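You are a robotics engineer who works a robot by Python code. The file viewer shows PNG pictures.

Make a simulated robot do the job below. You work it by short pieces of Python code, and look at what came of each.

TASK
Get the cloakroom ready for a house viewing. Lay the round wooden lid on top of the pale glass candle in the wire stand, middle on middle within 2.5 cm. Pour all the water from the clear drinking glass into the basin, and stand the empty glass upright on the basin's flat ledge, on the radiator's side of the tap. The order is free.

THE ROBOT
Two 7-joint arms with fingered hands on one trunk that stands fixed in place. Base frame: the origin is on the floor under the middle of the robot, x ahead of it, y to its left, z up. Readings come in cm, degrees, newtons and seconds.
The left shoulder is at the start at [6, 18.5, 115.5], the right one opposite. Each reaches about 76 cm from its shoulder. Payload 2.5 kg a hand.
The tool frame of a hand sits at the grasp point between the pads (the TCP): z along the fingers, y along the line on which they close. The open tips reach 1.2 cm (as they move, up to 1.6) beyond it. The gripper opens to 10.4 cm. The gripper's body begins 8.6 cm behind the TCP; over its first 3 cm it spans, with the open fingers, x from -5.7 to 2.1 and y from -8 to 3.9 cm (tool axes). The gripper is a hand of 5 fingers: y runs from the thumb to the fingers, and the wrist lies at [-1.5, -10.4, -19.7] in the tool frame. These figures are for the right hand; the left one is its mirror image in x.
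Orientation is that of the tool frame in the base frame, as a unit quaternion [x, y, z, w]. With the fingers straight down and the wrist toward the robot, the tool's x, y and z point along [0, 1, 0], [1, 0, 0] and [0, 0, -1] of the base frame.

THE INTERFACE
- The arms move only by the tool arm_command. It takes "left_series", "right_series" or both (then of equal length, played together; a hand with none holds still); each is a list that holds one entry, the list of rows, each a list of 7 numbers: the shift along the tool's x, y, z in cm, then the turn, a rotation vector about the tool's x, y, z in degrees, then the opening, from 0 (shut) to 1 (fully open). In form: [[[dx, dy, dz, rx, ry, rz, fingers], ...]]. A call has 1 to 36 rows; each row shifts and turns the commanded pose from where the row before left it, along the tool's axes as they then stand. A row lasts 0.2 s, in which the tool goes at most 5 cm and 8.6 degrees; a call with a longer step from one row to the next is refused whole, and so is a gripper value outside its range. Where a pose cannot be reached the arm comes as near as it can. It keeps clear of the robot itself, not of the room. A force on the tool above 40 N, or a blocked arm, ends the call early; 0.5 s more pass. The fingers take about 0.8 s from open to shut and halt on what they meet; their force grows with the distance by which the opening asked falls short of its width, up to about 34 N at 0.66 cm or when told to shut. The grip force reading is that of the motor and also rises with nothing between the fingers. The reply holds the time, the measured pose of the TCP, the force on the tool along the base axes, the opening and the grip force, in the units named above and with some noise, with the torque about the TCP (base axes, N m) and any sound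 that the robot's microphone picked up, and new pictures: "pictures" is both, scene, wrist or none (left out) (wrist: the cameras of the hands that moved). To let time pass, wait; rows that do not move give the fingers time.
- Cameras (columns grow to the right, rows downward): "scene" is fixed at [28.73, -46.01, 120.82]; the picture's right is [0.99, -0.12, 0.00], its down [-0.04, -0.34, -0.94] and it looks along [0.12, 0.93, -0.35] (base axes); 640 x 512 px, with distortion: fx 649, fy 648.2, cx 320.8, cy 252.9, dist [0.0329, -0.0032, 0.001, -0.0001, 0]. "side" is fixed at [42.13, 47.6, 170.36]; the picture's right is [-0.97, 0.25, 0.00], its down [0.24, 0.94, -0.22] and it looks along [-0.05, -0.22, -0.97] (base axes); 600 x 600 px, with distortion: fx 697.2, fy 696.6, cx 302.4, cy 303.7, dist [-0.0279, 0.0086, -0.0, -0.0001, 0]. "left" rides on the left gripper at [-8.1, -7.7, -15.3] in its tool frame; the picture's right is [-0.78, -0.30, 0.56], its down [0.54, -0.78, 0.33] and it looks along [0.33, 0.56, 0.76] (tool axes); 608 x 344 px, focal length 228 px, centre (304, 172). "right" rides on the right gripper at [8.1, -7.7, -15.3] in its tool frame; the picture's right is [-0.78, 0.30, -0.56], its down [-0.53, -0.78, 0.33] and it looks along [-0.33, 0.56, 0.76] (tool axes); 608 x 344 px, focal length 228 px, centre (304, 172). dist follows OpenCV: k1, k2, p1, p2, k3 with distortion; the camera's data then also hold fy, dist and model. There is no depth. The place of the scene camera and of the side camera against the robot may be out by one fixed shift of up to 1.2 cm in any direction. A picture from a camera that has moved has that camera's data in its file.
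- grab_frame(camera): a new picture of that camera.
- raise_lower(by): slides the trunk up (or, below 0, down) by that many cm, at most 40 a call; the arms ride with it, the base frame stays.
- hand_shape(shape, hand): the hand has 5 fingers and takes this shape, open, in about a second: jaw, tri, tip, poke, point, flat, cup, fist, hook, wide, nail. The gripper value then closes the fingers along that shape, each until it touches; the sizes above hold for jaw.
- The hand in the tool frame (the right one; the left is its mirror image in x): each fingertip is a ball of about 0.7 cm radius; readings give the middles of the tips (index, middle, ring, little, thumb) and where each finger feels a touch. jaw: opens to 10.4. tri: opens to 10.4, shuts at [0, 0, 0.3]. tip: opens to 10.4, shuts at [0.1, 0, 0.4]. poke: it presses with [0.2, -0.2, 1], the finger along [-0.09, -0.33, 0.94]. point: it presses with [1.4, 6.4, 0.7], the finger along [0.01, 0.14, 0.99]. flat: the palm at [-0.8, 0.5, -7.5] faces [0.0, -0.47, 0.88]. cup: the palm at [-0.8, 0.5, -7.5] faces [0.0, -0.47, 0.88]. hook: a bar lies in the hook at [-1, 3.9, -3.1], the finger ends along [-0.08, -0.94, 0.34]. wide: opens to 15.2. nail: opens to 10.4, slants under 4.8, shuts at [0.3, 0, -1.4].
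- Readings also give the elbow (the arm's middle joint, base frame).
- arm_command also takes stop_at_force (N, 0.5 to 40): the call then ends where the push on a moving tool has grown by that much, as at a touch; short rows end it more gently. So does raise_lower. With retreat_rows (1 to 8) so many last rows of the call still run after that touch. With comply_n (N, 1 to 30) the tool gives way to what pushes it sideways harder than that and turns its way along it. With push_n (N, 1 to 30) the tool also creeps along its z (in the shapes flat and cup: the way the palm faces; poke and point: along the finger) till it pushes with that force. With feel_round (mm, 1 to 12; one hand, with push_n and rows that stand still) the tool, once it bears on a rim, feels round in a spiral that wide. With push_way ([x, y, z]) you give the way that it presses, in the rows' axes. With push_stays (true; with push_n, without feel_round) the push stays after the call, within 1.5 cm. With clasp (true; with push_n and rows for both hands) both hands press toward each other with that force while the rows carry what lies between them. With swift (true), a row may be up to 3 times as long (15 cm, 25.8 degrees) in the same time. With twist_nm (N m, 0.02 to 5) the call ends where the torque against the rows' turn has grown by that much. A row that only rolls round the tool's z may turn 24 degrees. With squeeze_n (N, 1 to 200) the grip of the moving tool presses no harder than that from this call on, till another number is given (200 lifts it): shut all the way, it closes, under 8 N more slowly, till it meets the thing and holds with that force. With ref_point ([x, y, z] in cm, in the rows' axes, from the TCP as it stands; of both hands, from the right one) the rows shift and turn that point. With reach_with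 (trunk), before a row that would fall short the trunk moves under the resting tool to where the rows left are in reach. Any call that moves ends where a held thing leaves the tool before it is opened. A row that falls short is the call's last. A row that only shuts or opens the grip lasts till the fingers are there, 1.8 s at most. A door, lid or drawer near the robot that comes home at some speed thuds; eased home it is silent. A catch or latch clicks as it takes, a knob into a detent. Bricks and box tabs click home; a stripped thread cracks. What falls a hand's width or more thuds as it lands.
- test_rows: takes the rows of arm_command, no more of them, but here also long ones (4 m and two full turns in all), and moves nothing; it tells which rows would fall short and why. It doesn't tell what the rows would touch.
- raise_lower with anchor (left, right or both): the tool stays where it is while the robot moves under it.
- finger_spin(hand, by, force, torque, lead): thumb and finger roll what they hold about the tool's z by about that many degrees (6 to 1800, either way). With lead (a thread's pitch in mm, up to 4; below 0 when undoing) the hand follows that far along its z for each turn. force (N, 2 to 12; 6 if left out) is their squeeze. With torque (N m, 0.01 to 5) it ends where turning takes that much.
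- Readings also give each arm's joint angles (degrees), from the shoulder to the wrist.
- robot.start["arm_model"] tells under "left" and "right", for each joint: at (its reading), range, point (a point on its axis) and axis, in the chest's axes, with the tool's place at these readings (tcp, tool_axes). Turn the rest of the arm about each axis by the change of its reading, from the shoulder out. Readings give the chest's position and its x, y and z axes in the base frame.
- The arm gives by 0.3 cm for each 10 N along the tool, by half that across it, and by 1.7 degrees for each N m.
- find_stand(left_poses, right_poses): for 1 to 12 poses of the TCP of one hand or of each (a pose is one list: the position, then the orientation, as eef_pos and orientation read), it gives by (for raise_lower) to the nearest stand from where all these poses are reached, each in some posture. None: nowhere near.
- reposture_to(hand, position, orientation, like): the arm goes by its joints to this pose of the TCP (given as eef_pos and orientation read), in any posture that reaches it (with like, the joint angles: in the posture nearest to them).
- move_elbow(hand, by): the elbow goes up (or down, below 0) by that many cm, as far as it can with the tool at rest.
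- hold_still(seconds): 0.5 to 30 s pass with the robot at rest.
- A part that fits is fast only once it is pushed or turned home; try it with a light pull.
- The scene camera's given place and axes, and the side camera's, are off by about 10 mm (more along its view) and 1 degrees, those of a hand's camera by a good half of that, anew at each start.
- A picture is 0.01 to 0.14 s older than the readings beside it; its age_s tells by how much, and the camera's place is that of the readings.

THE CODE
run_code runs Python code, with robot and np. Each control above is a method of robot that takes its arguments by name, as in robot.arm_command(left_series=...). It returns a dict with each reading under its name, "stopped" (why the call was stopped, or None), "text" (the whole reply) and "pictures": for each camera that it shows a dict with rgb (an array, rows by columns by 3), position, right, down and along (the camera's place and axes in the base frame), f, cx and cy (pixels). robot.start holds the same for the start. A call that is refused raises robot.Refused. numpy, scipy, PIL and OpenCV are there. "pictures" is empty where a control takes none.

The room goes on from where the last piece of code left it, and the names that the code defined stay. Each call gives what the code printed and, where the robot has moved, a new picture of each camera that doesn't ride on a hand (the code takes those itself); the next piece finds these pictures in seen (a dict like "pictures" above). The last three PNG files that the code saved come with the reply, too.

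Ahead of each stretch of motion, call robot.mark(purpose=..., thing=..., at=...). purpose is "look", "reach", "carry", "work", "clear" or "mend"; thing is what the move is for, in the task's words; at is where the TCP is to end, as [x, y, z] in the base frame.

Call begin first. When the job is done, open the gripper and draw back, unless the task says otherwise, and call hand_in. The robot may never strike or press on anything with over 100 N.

Request:
begin()

```text
The code runs in /workdir/runs/start0.
clock: 0.0
left_eef_pos: [29.88, 43.97, 114.81]
left_orientation: [0.707, 0.707, 0.001, -0.001]
left_force: [-0.6, 1.3, -0.5]
left_torque: [-0.02, -0.01, 0.02]
left_gripper_width: 10.35
left_grip_force: 0.0
left_shape: jaw
left_fingertips: [[-0.65, 5.79, 0.33], [1.08, 5.87, 0.36], [2.82, 6.0, -0.04], [4.3, 5.7, -1.83], [0.01, -5.84, 0.17]]
left_joint angles: [-29.7, 79.6, 85.3, 104.7, 90.6, -108.7, 4.5]
left_elbow: [4.74, 45.49, 113.14]
right_eef_pos: [43.54, 8.71, 107.76]
right_orientation: [0.708, 0.706, 0.0, -0.001]
right_force: [-0.1, 0.0, -0.3]
right_torque: [0.0, 0.02, 0.01]
right_gripper_width: 10.37
right_grip_force: 0.0
right_shape: jaw
right_fingertips: [[0.56, 5.75, 0.35], [-1.1, 5.91, 0.39], [-2.76, 5.9, 0.05], [-4.29, 5.69, -1.89], [0.0, -5.91, 0.29]]
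right_joint angles: [111.1, 4.6, -87.1, 93.7, -105.7, 92.6, -91.6]
right_elbow: [31.12, -18.72, 125.44]
trunk travel left (down, up): [-55.0, 39.0]
chest position: [-0.01, -0.01, 115.45]
chest axes: [[1.0, 0.0, 0.0], [0.0, 1.0, 0.0], [0.0, 0.0, 1.0]]
at 0 s; pictures: scene, side
```

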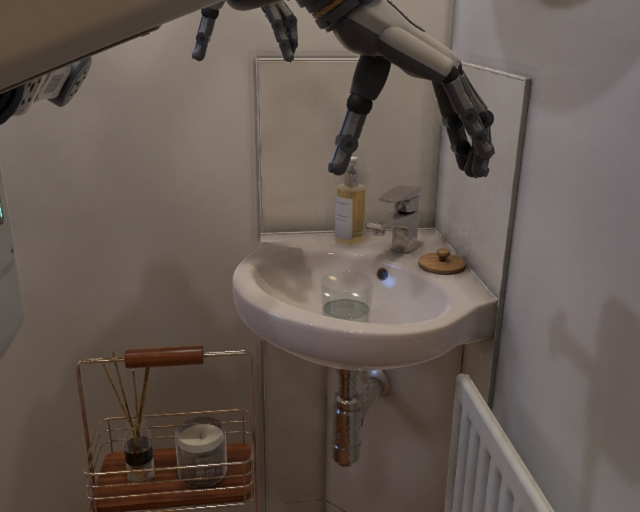

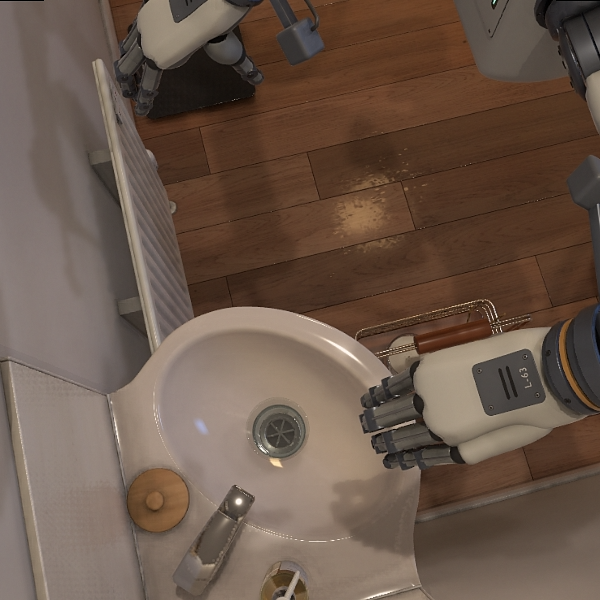

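```python
import numpy as np, cv2
from PIL import Image
print(robot.start.keys())
print(robot.start['arm_model'])
P0={}
for c in ['scene','side','left','right']:
    r=robot.grab_frame(camera=c)
    p=r['pictures'][c]
    P0[c]=p
    print(c,{k:v for k,v in p.items() if k!='rgb'})
    Image.fromarray(p['rgb']).save(f'{c}0.png')
def crop(p,box,s,name):
    im=Image.fromarray(p['rgb']).crop(box)
    im=im.resize((im.width*s,im.height*s),Image.BICUBIC); im.save(name)
crop(P0['left'],(0,0,608,344),2,'a.png')
crop(P0['right'],(0,0,608,344),2,'b.png')
crop(P0['scene'],(220,140,520,400),4,'c.png')
```

```text
dict_keys(['stopped', 'text', 'clock', 'left_eef_pos', 'left_orientation', 'left_force', 'left_torque', 'left_gripper_width', 'left_grip_force', 'left_shape', 'left_fingertips', 'left_joint angles', 'left_elbow', 'right_eef_pos', 'right_orientation', 'right_force', 'right_torque', 'right_gripper_width', 'right_grip_force', 'right_shape', 'right_fingertips', 'right_joint angles', 'right_elbow', 'trunk travel left (down, up)', 'chest position', 'chest axes', 'pictures', 'arm_model'])
{'left': {'at': [-29.73, 79.63, 85.31, 104.7, 90.59, -108.68, 4.53], 'range': [[-66.0, 170.0], [-23.0, 147.0], [-147.0, 147.0], [2.0, 144.0], [-164.0, 164.0], [-115.0, 115.0], [-172.0, 172.0]], 'point': [[6.0, 12.62, 0.0], [6.0, 18.5, 0.0], [5.28, 26.47, -1.27], [4.71, 45.42, -2.6], [9.49, 46.78, 4.37], [19.41, 45.43, 18.93], [22.72, 45.44, 14.54]], 'axis': [[0.0, -1.0, 0.0], [0.8684, 0.0, -0.4958], [0.0893, -0.9837, 0.1563], [0.8257, -0.0147, -0.564], [-0.5615, 0.0761, -0.824], [-0.0636, -0.9968, -0.0488], [-0.6017, -0.0007, 0.7987]], 'slides': [False, False, False, False, False, False, False], 'tcp': [29.86, 43.95, -0.79], 'tool_axes': [[0.0005, 1.0, 0.0013], [1.0, -0.0005, -0.0001], [-0.0001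, 0.0013, -1.0]]}, 'right': {'at': [111.13, 4.65, -87.08, 93.74, -105.65, 92.59, -91.59], 'range': [[-66.0, 170.0], [-23.0, 147.0], [-147.0, 147.0], [2.0, 144.0], [-164.0, 164.0], [-115.0, 115.0], [-172.0, 172.0]], 'point': [[6.0, -12.62, 0.0], [6.0, -18.5, 0.0], [13.53, -19.16, 2.91], [31.22, -18.7, 9.85], [33.05, -10.42, 11.02], [32.99, 7.23, 11.96], [36.29, 7.23, 7.57]], 'axis': [[0.0, -1.0, 0.0], [0.3605, 0.0, -0.9328], [0.9297, -0.0811, 0.3593], [-0.3639, -0.0508, 0.9301], [-0.0036, 0.9986, 0.0531], [-0.7987, 0.029, -0.601], [0.6013, -0.0006, -0.7991]], 'slides': [False, False, False, False, False, False, False], 'tcp': [43.42, 8.72, -7.77], 'tool_axes': [[0.0014, 1.0, 0.0003], [1.0, -0.0014, -0.0007], [-0.0007, 0.0003, -1.0]]}}
scene {'position': array([ 28.73, -46.01, 120.82]), 'right': array([ 0.9924, -0.1232,  0.    ]), 'down': array([-0.0426, -0.3436, -0.9381]), 'along': array([ 0.1156,  0.931 , -0.3463]), 'f': 649.0, 'cx': 320.8, 'cy': 252.9, 'fy': 648.2, 'dist': array([ 0.0329, -0.0032,  0.001 , -0.0001,  0.    ]), 'model': 'radial', 'age_s': 0.061}
side {'position': array([ 42.13,  47.6 , 170.36]), 'right': array([-0.9694,  0.2456,  0.    ]), 'down': array([ 0.2394,  0.9449, -0.2231]), 'along': array([-0.0548, -0.2162, -0.9748]), 'f': 697.2, 'cx': 302.4, 'cy': 303.7, 'fy': 696.6, 'dist': array([-0.0279,  0.0086, -0.    , -0.0001,  0.    ]), 'model': 'radial', 'age_s': 0.069}
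left {'position': array([ 22.06,  35.95, 130.03]), 'right': array([-0.2968, -0.776 , -0.5566]), 'down': array([-0.7772,  0.535 , -0.3314]), 'along': array([ 0.5549,  0.3343, -0.7618]), 'f': 227.6, 'cx': 304.0, 'cy': 172.0, 'age_s': 0.015}
right {'position': array([ 35.86,  16.82, 122.84]), 'right': array([ 0.2959, -0.7762,  0.5566]), 'down': array([-0.7775, -0.5343, -0.3318]), 'along': array([ 0.5549, -0.3347, -0.7616]), 'f': 227.6, 'cx': 304.0, 'cy': 172.0, 'age_s': 0.048}
at 0 s; pictures: a.png, b.png, c.png
```

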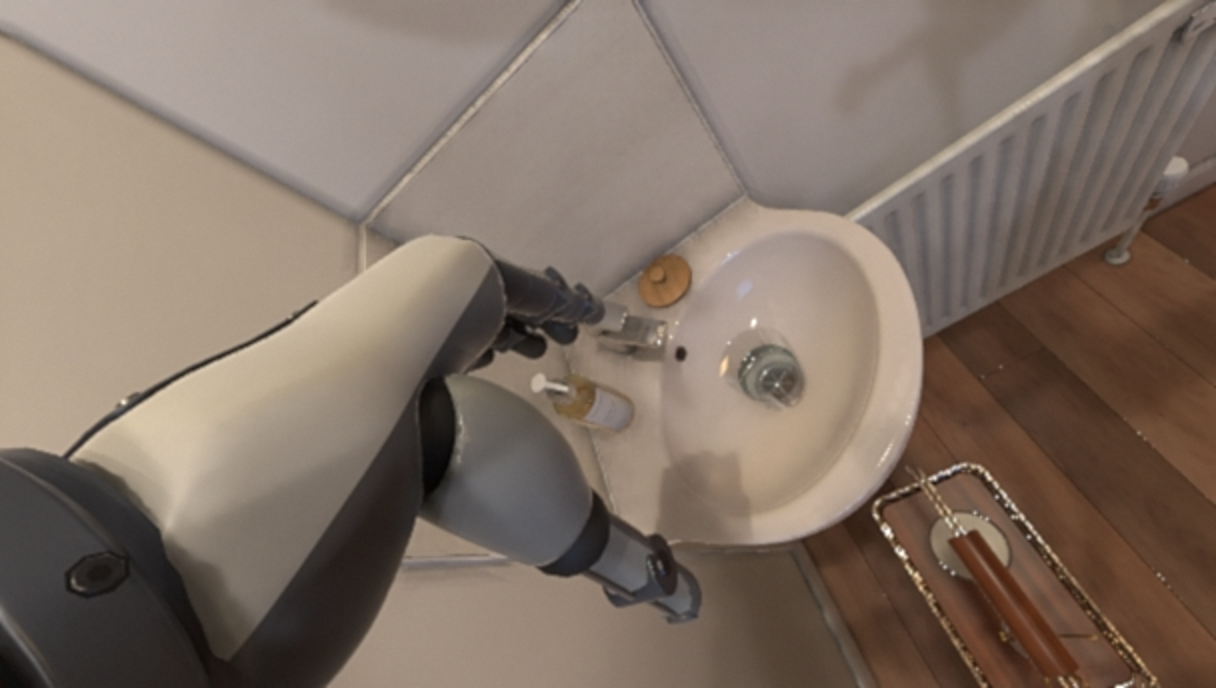

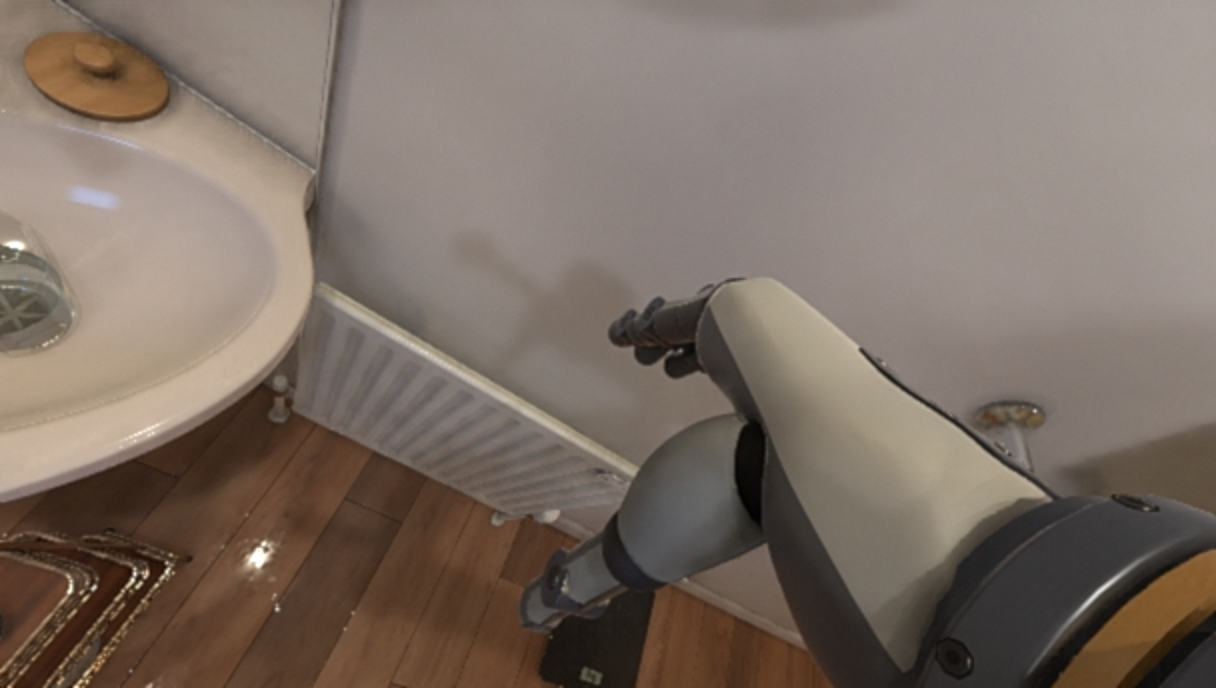

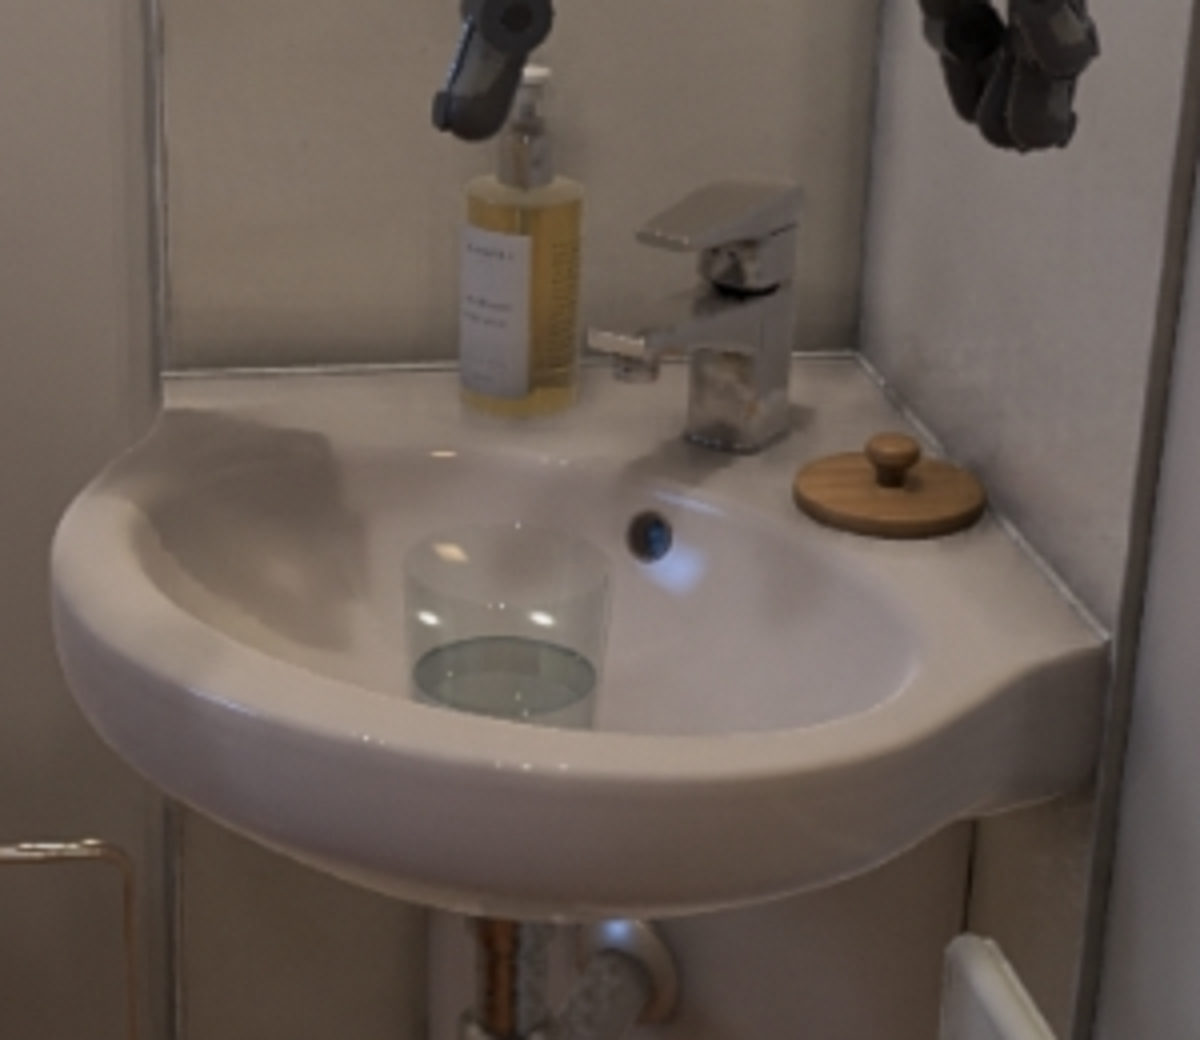

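```python
def avg(c,n=6):
    ims=[];p=None
    for i in range(n):
        p=robot.grab_frame(camera=c)['pictures'][c]; ims.append(p['rgb'].astype(float))
    p=dict(p); p['rgb']=np.mean(ims,0).round().astype(np.uint8); return p
for c in ['scene','side','left','right']: P0[c]=avg(c)
def crop(p,box,s,name,gain=1.0,grid=20):
    from PIL import ImageDraw
    a=np.clip(p['rgb'].astype(float)*gain,0,255).astype(np.uint8)
    im=Image.fromarray(a).crop(box)
    im=im.resize((im.width*s,im.height*s),Image.BICUBIC)
    d=ImageDraw.Draw(im)
    if grid:
        for x in range((box[0]//grid+1)*grid,box[2],grid):
            X=(x-box[0]+.5)*s; d.line([X,0,X,8],fill=(255,255,0)); d.text((X+2,8),str(x),fill=(255,255,0))
        for y in range((box[1]//grid+1)*grid,box[3],grid):
            Y=(y-box[1]+.5)*s; d.line([0,Y,8,Y],fill=(255,255,0)); d.text((10,Y-5),str(y),fill=(255,255,0))
    im.save(name)
crop(P0['scene'],(60,330,280,512),6,'a.png',1.6)
crop(P0['side'],(100,380,340,600),5,'b.png',1.4)
crop(P0['side'],(330,270,560,420),5,'c.png',1.4)
```

```text
at 0 s; pictures: a.png, b.png, c.png
```

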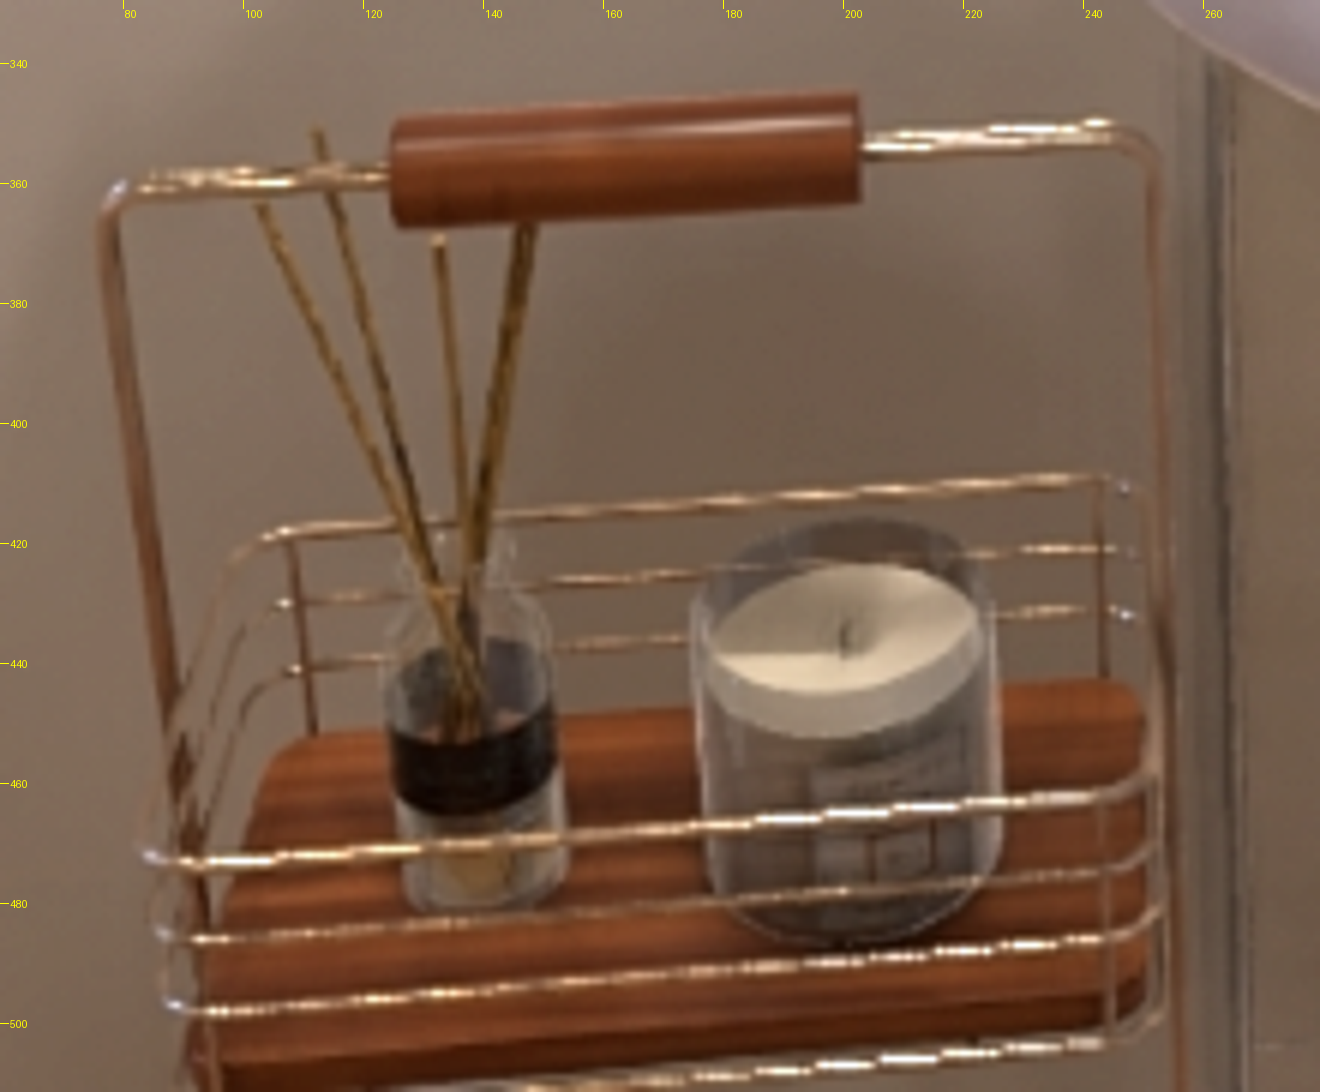

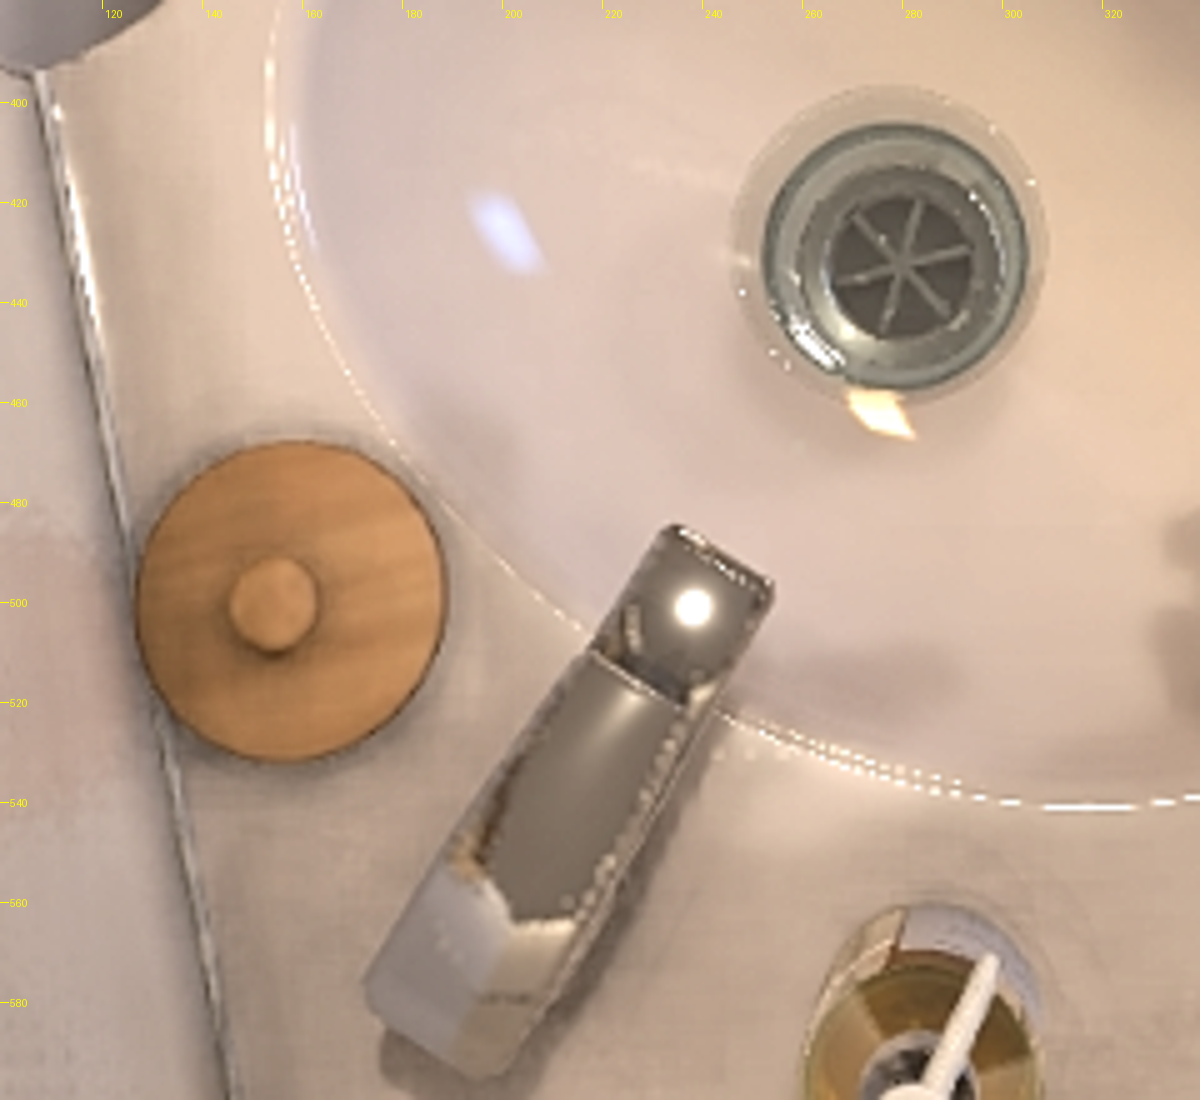

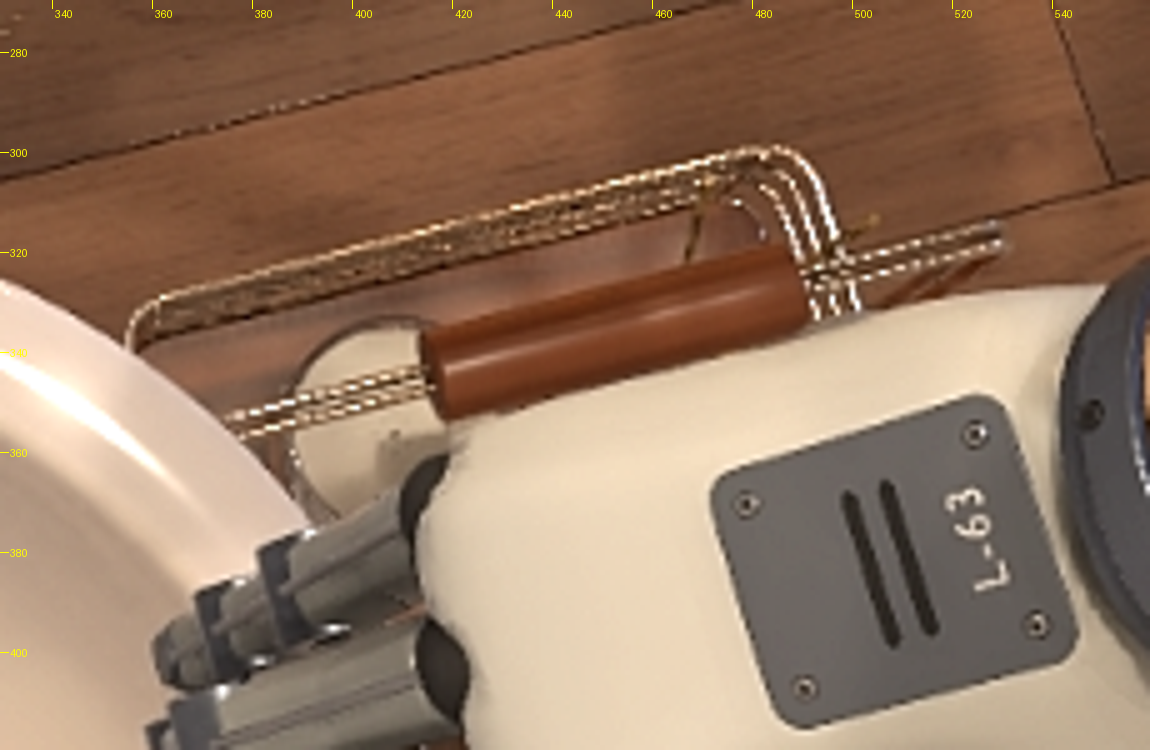

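```python
crop(P0['left'],(250,90,450,250),6,'a.png',1.3,10)
crop(P0['left'],(420,210,608,344),7,'b.png',1.4,10)
crop(P0['right'],(0,0,180,200),6,'c.png',1.3,10)
```

```text
at 0 s; pictures: a.png, b.png, c.png
```

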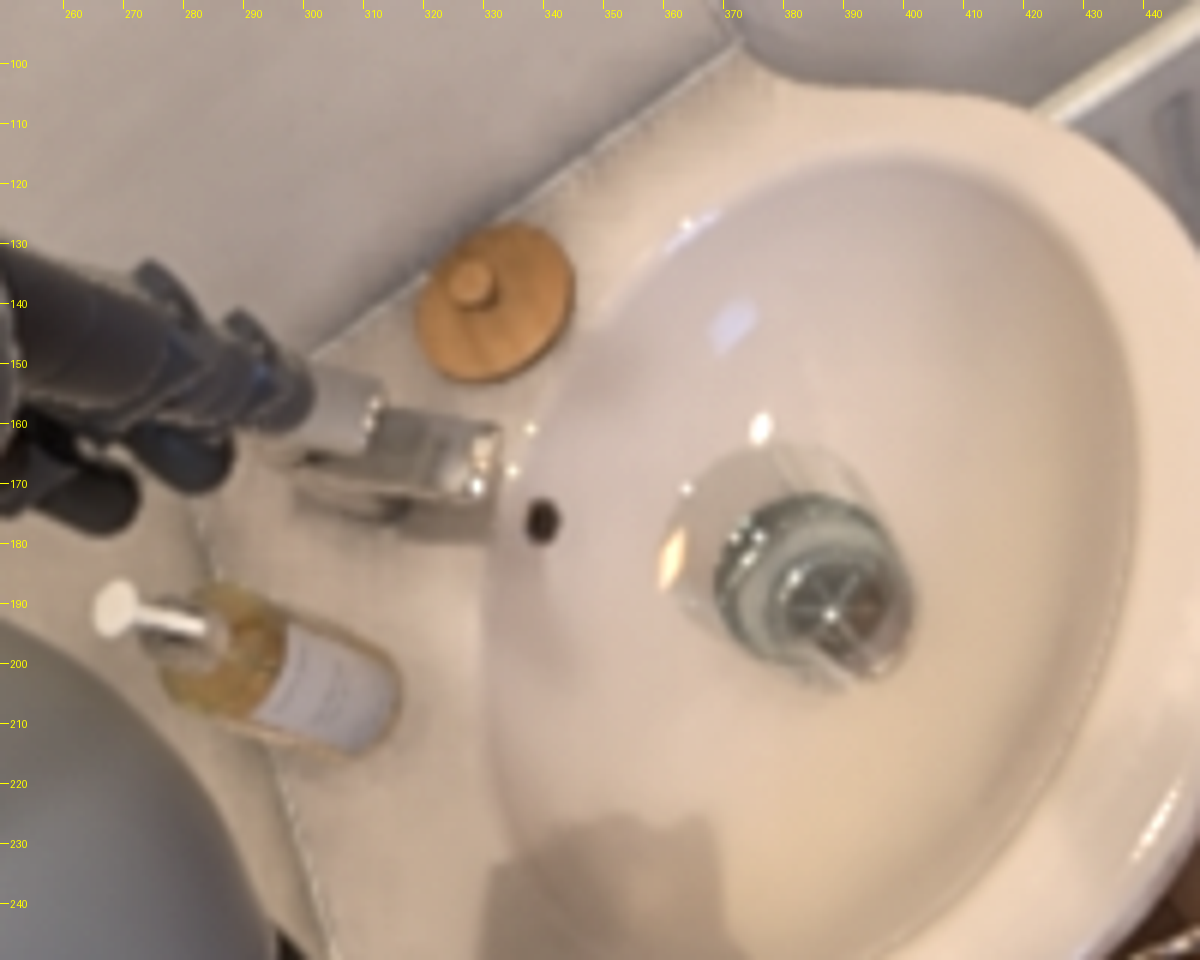

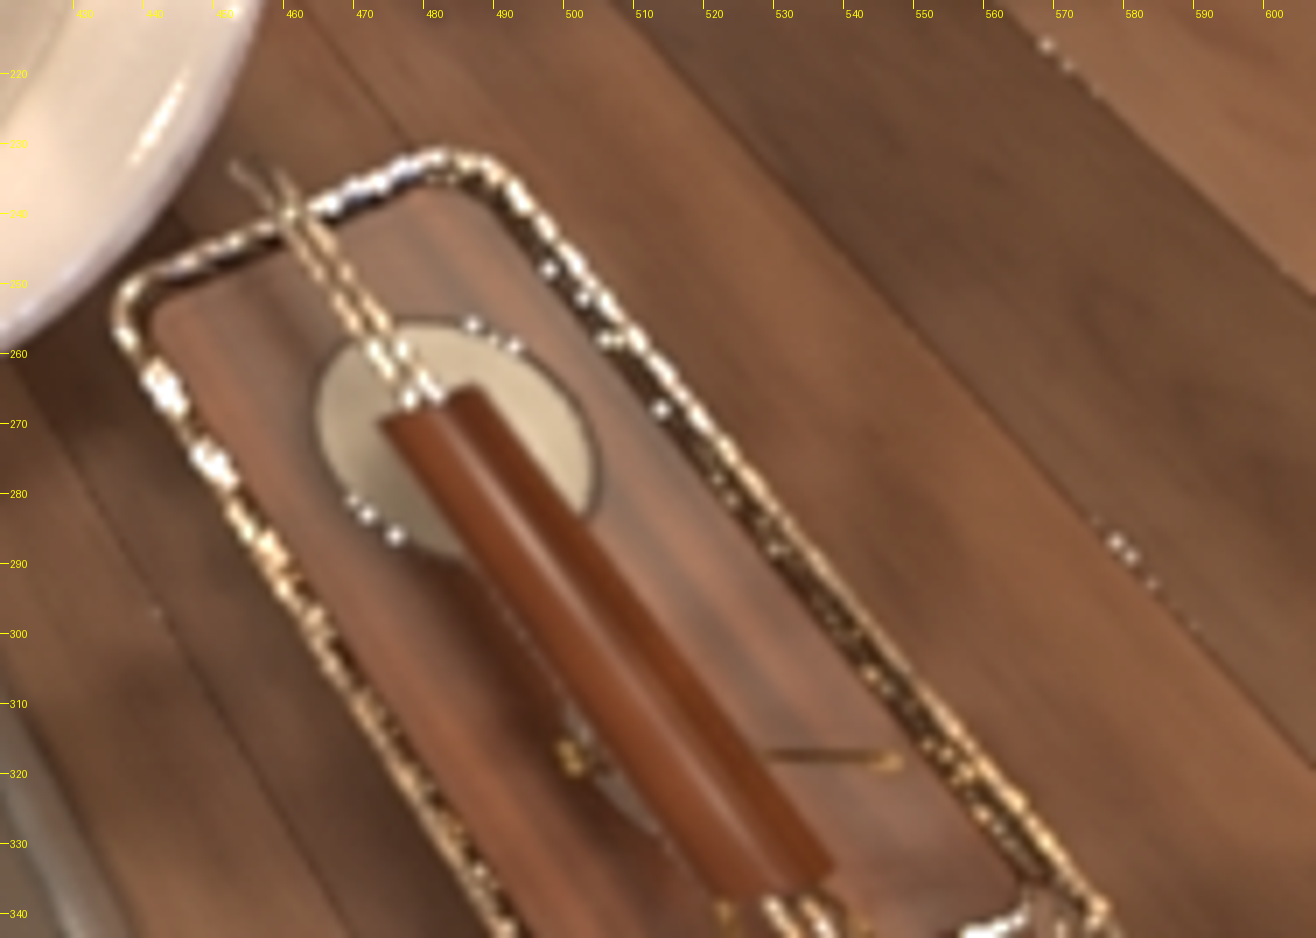

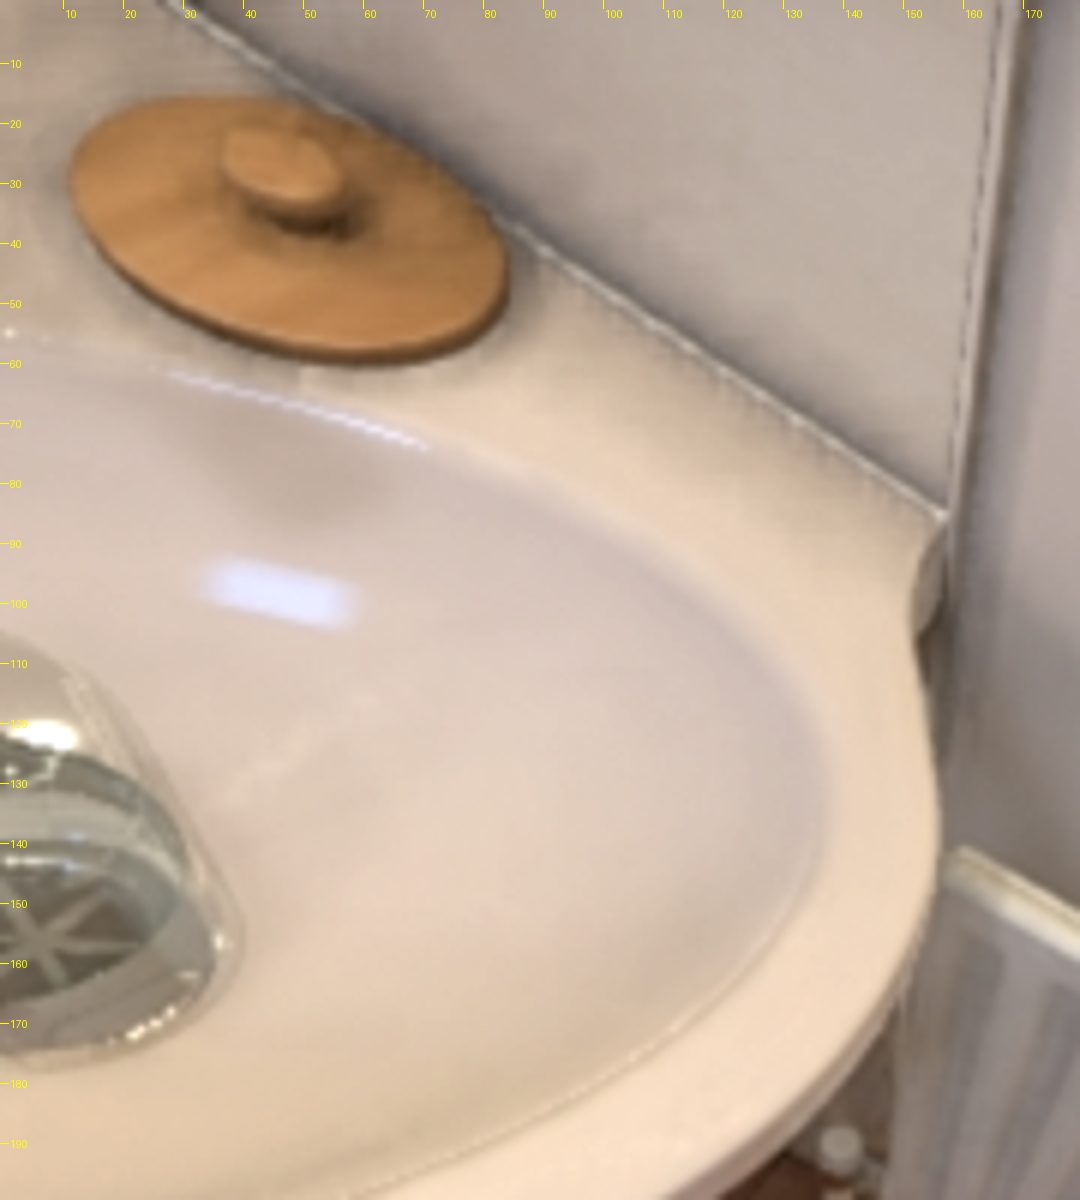

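```python
crop(P0['scene'],(300,255,400,335),12,'a.png',1.7,10)
crop(P0['scene'],(360,175,510,310),8,'b.png',1.7,10)
crop(P0['scene'],(160,400,260,500),11,'c.png',1.8,10)
```

```text
at 0 s; pictures: a.png, b.png, c.png
```

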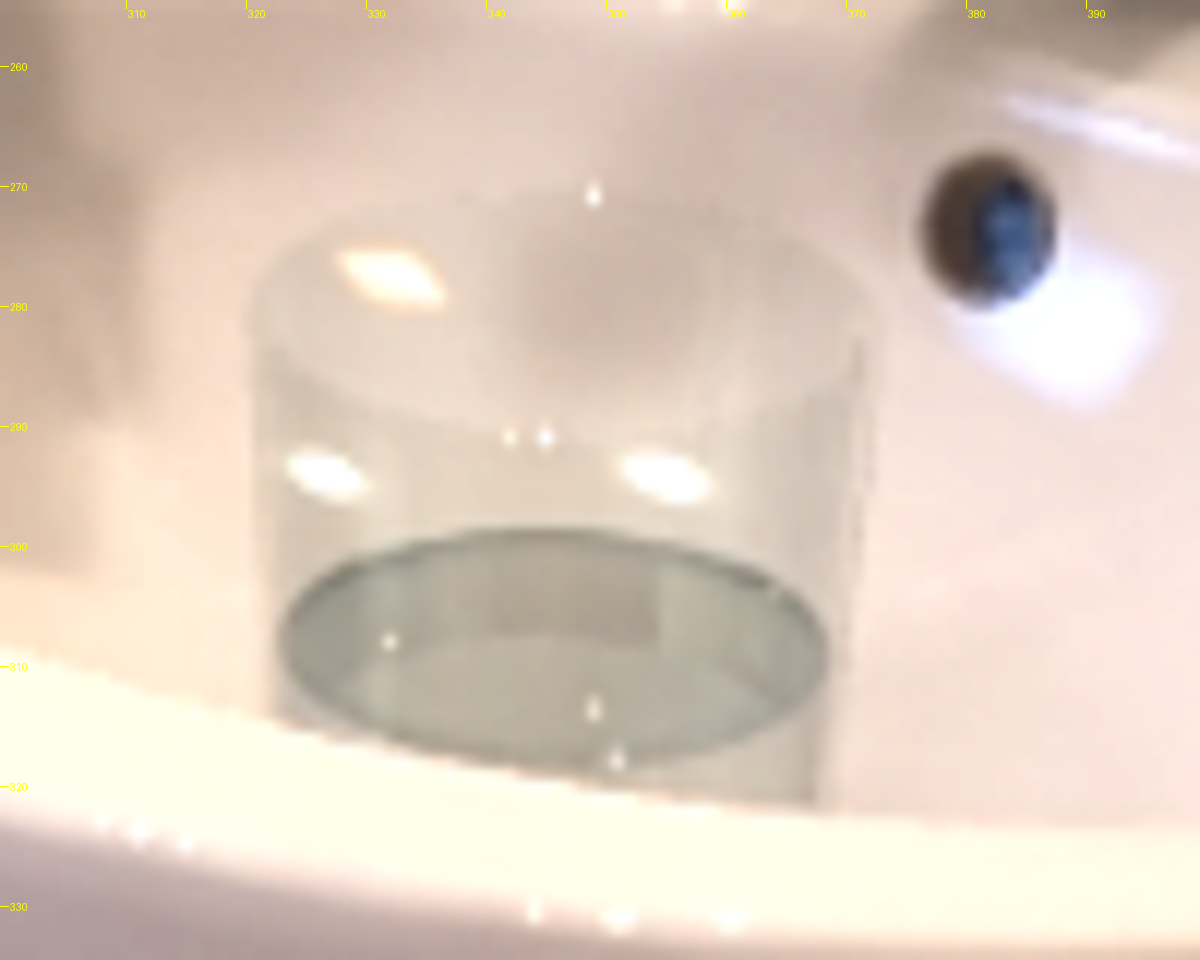

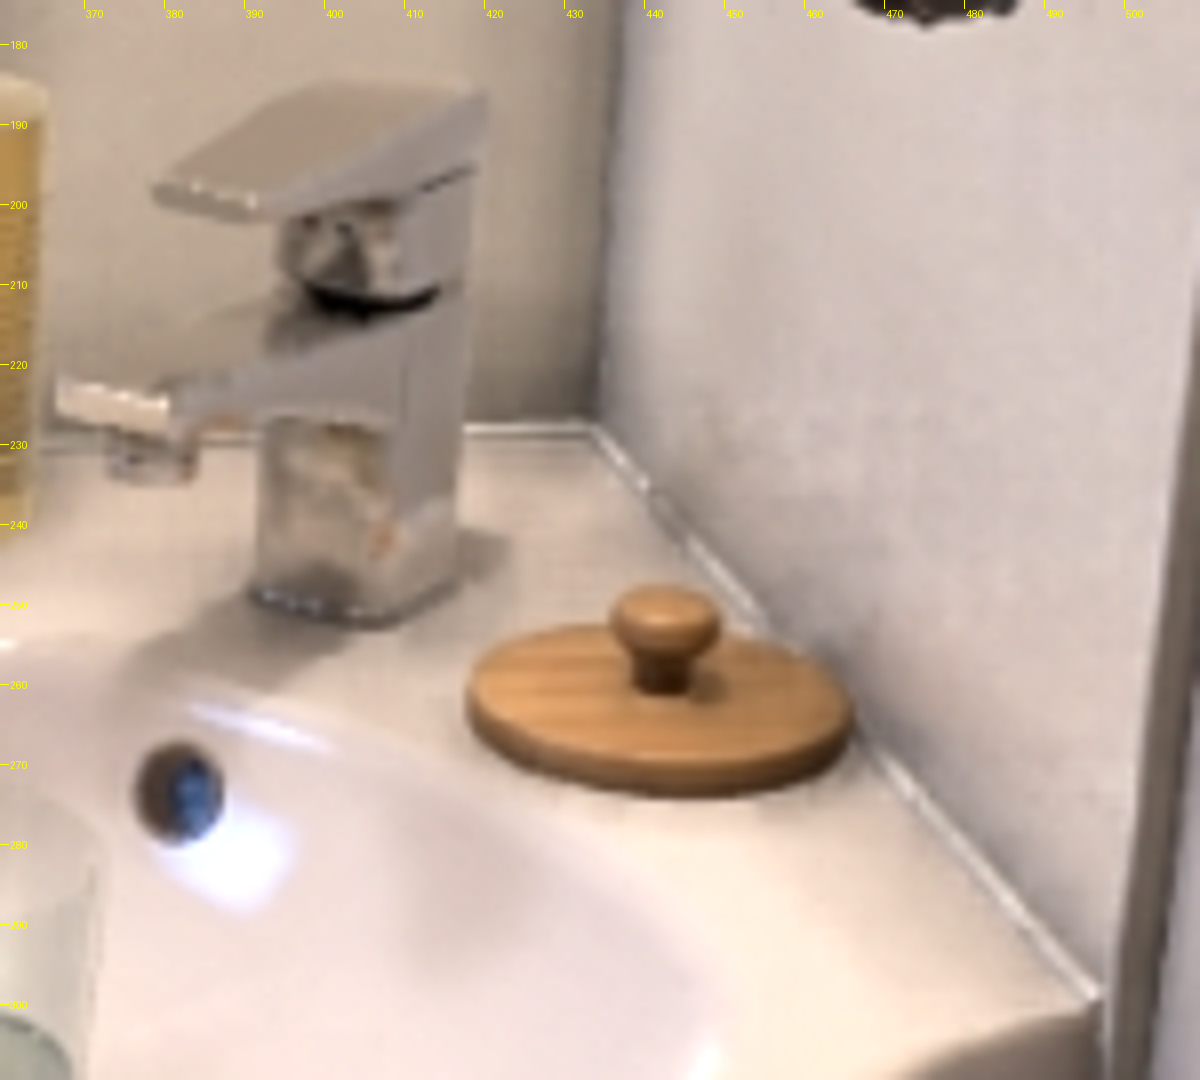

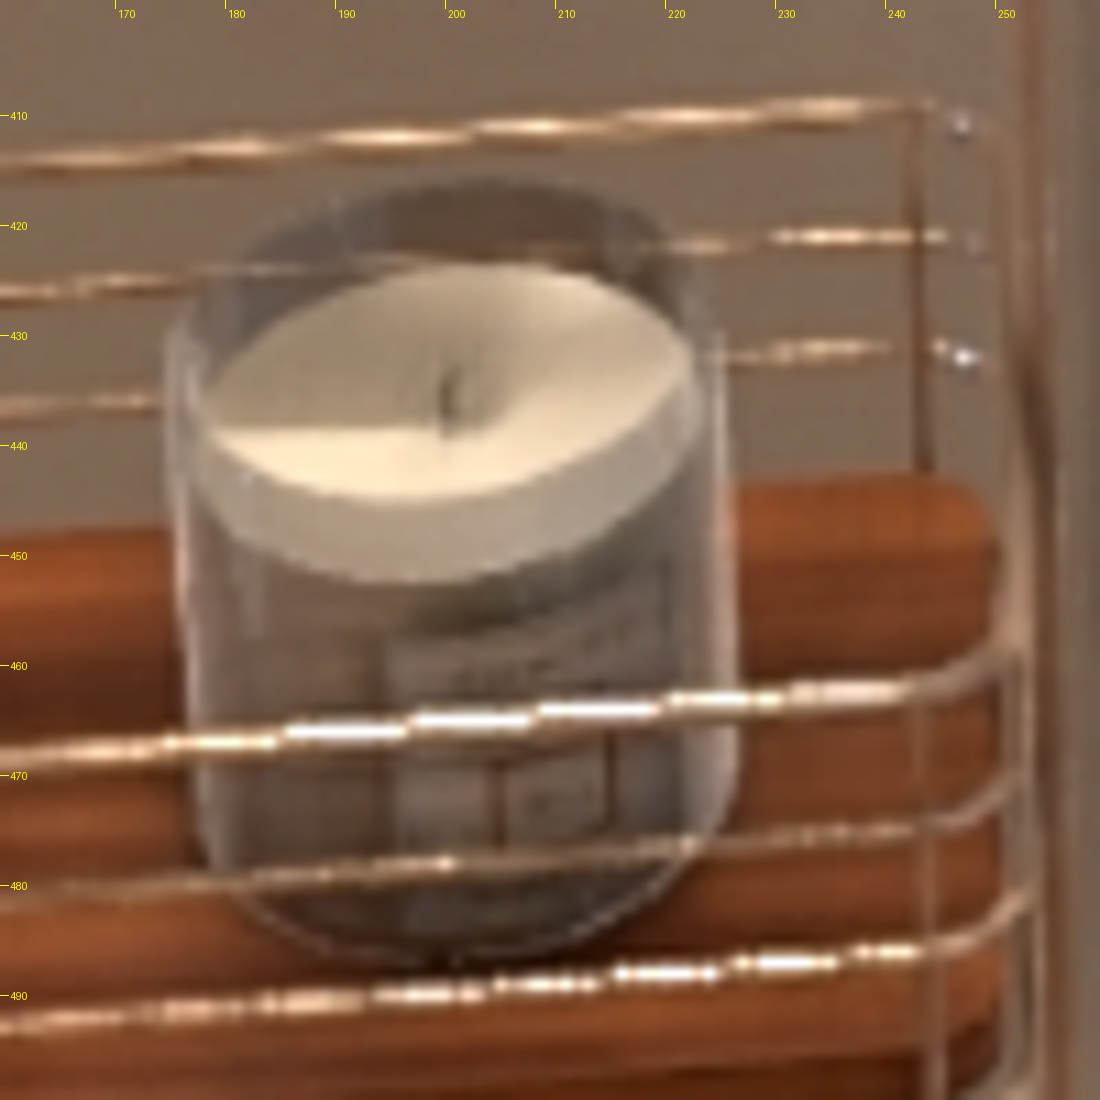

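```python
from scipy.spatial.transform import Rotation as Rot
from scipy.optimize import least_squares
def camR(p): return np.array([p['right'],p['down'],p['along']],float)
def proj(p,X,d=None):
    R=camR(p); c=np.array(p['position'],float)
    if d is not None:
        R=R@Rot.from_rotvec(np.radians(d[3:])).as_matrix().T; c=c+d[:3]
    Y=(np.atleast_2d(X)-c)@R.T
    x=Y[:,0]/Y[:,2]; y=Y[:,1]/Y[:,2]
    if 'dist' in p:
        k1,k2,p1,p2,k3=p['dist']; r2=x*x+y*y; k=1+k1*r2+k2*r2*r2+k3*r2**3
        x,y=x*k+2*p1*x*y+p2*(r2+2*x*x), y*k+p1*(r2+2*y*y)+2*p2*x*y
    return np.c_[p['f']*x+p['cx'],p.get('fy',p['f'])*y+p['cy']]
def ray(p,uv,d=None):
    R=camR(p); c=np.array(p['position'],float)
    if d is not None:
        R=R@Rot.from_rotvec(np.radians(d[3:])).as_matrix().T; c=c+d[:3]
    K=np.array([[p['f'],0,p['cx']],[0,p.get('fy',p['f']),p['cy']],[0,0,1.]])
    n=cv2.undistortPoints(np.array([[uv]],float),K,np.array(p.get('dist',np.zeros(5)),float))[0,0]
    v=R.T@np.array([n[0],n[1],1]); return c,v/np.linalg.norm(v)
S=robot.start
tips={}
for h in ['left','right']:
    R=Rot.from_quat(S[h+'_orientation']); tips[h]=np.array(S[h+'_eef_pos'])+R.apply(S[h+'_fingertips'])
    for c in ['scene','side']: print(h,c,proj(P0[c],tips[h]).round(1).tolist())
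    print(h,'own',proj(P0[h],tips[h]).round(1).tolist())
crop(P0['scene'],(180,0,510,200),4,'a.png',1.8,10)
crop(P0['side'],(100,20,290,130),6,'b.png',1.8,10)
crop(P0['side'],(345,370,465,490),8,'c.png',1.5,10)
```

```text
left scene [[289.7, 64.2], [289.3, 63.4], [289.2, 59.4], [286.0, 45.2], [200.7, 63.1]]
left side [[367.5, 389.6], [372.3, 410.9], [377.1, 432.6], [388.6, 449.8], [508.8, 361.7]]
left own [[292.5, 156.6], [279.2, 165.8], [263.5, 172.9], [240.1, 177.4], [329.6, 287.3]]
right scene [[472.0, 172.1], [480.1, 176.8], [487.2, 177.5], [493.6, 158.8], [344.7, 176.5]]
right side [[138.3, 98.6], [133.8, 84.7], [130.0, 68.5], [124.5, 43.7], [250.9, 67.7]]
right own [[317.1, 158.6], [330.0, 166.9], [344.5, 174.9], [369.7, 178.6], [278.2, 291.0]]
at 0 s; pictures: a.png, b.png, c.png
```

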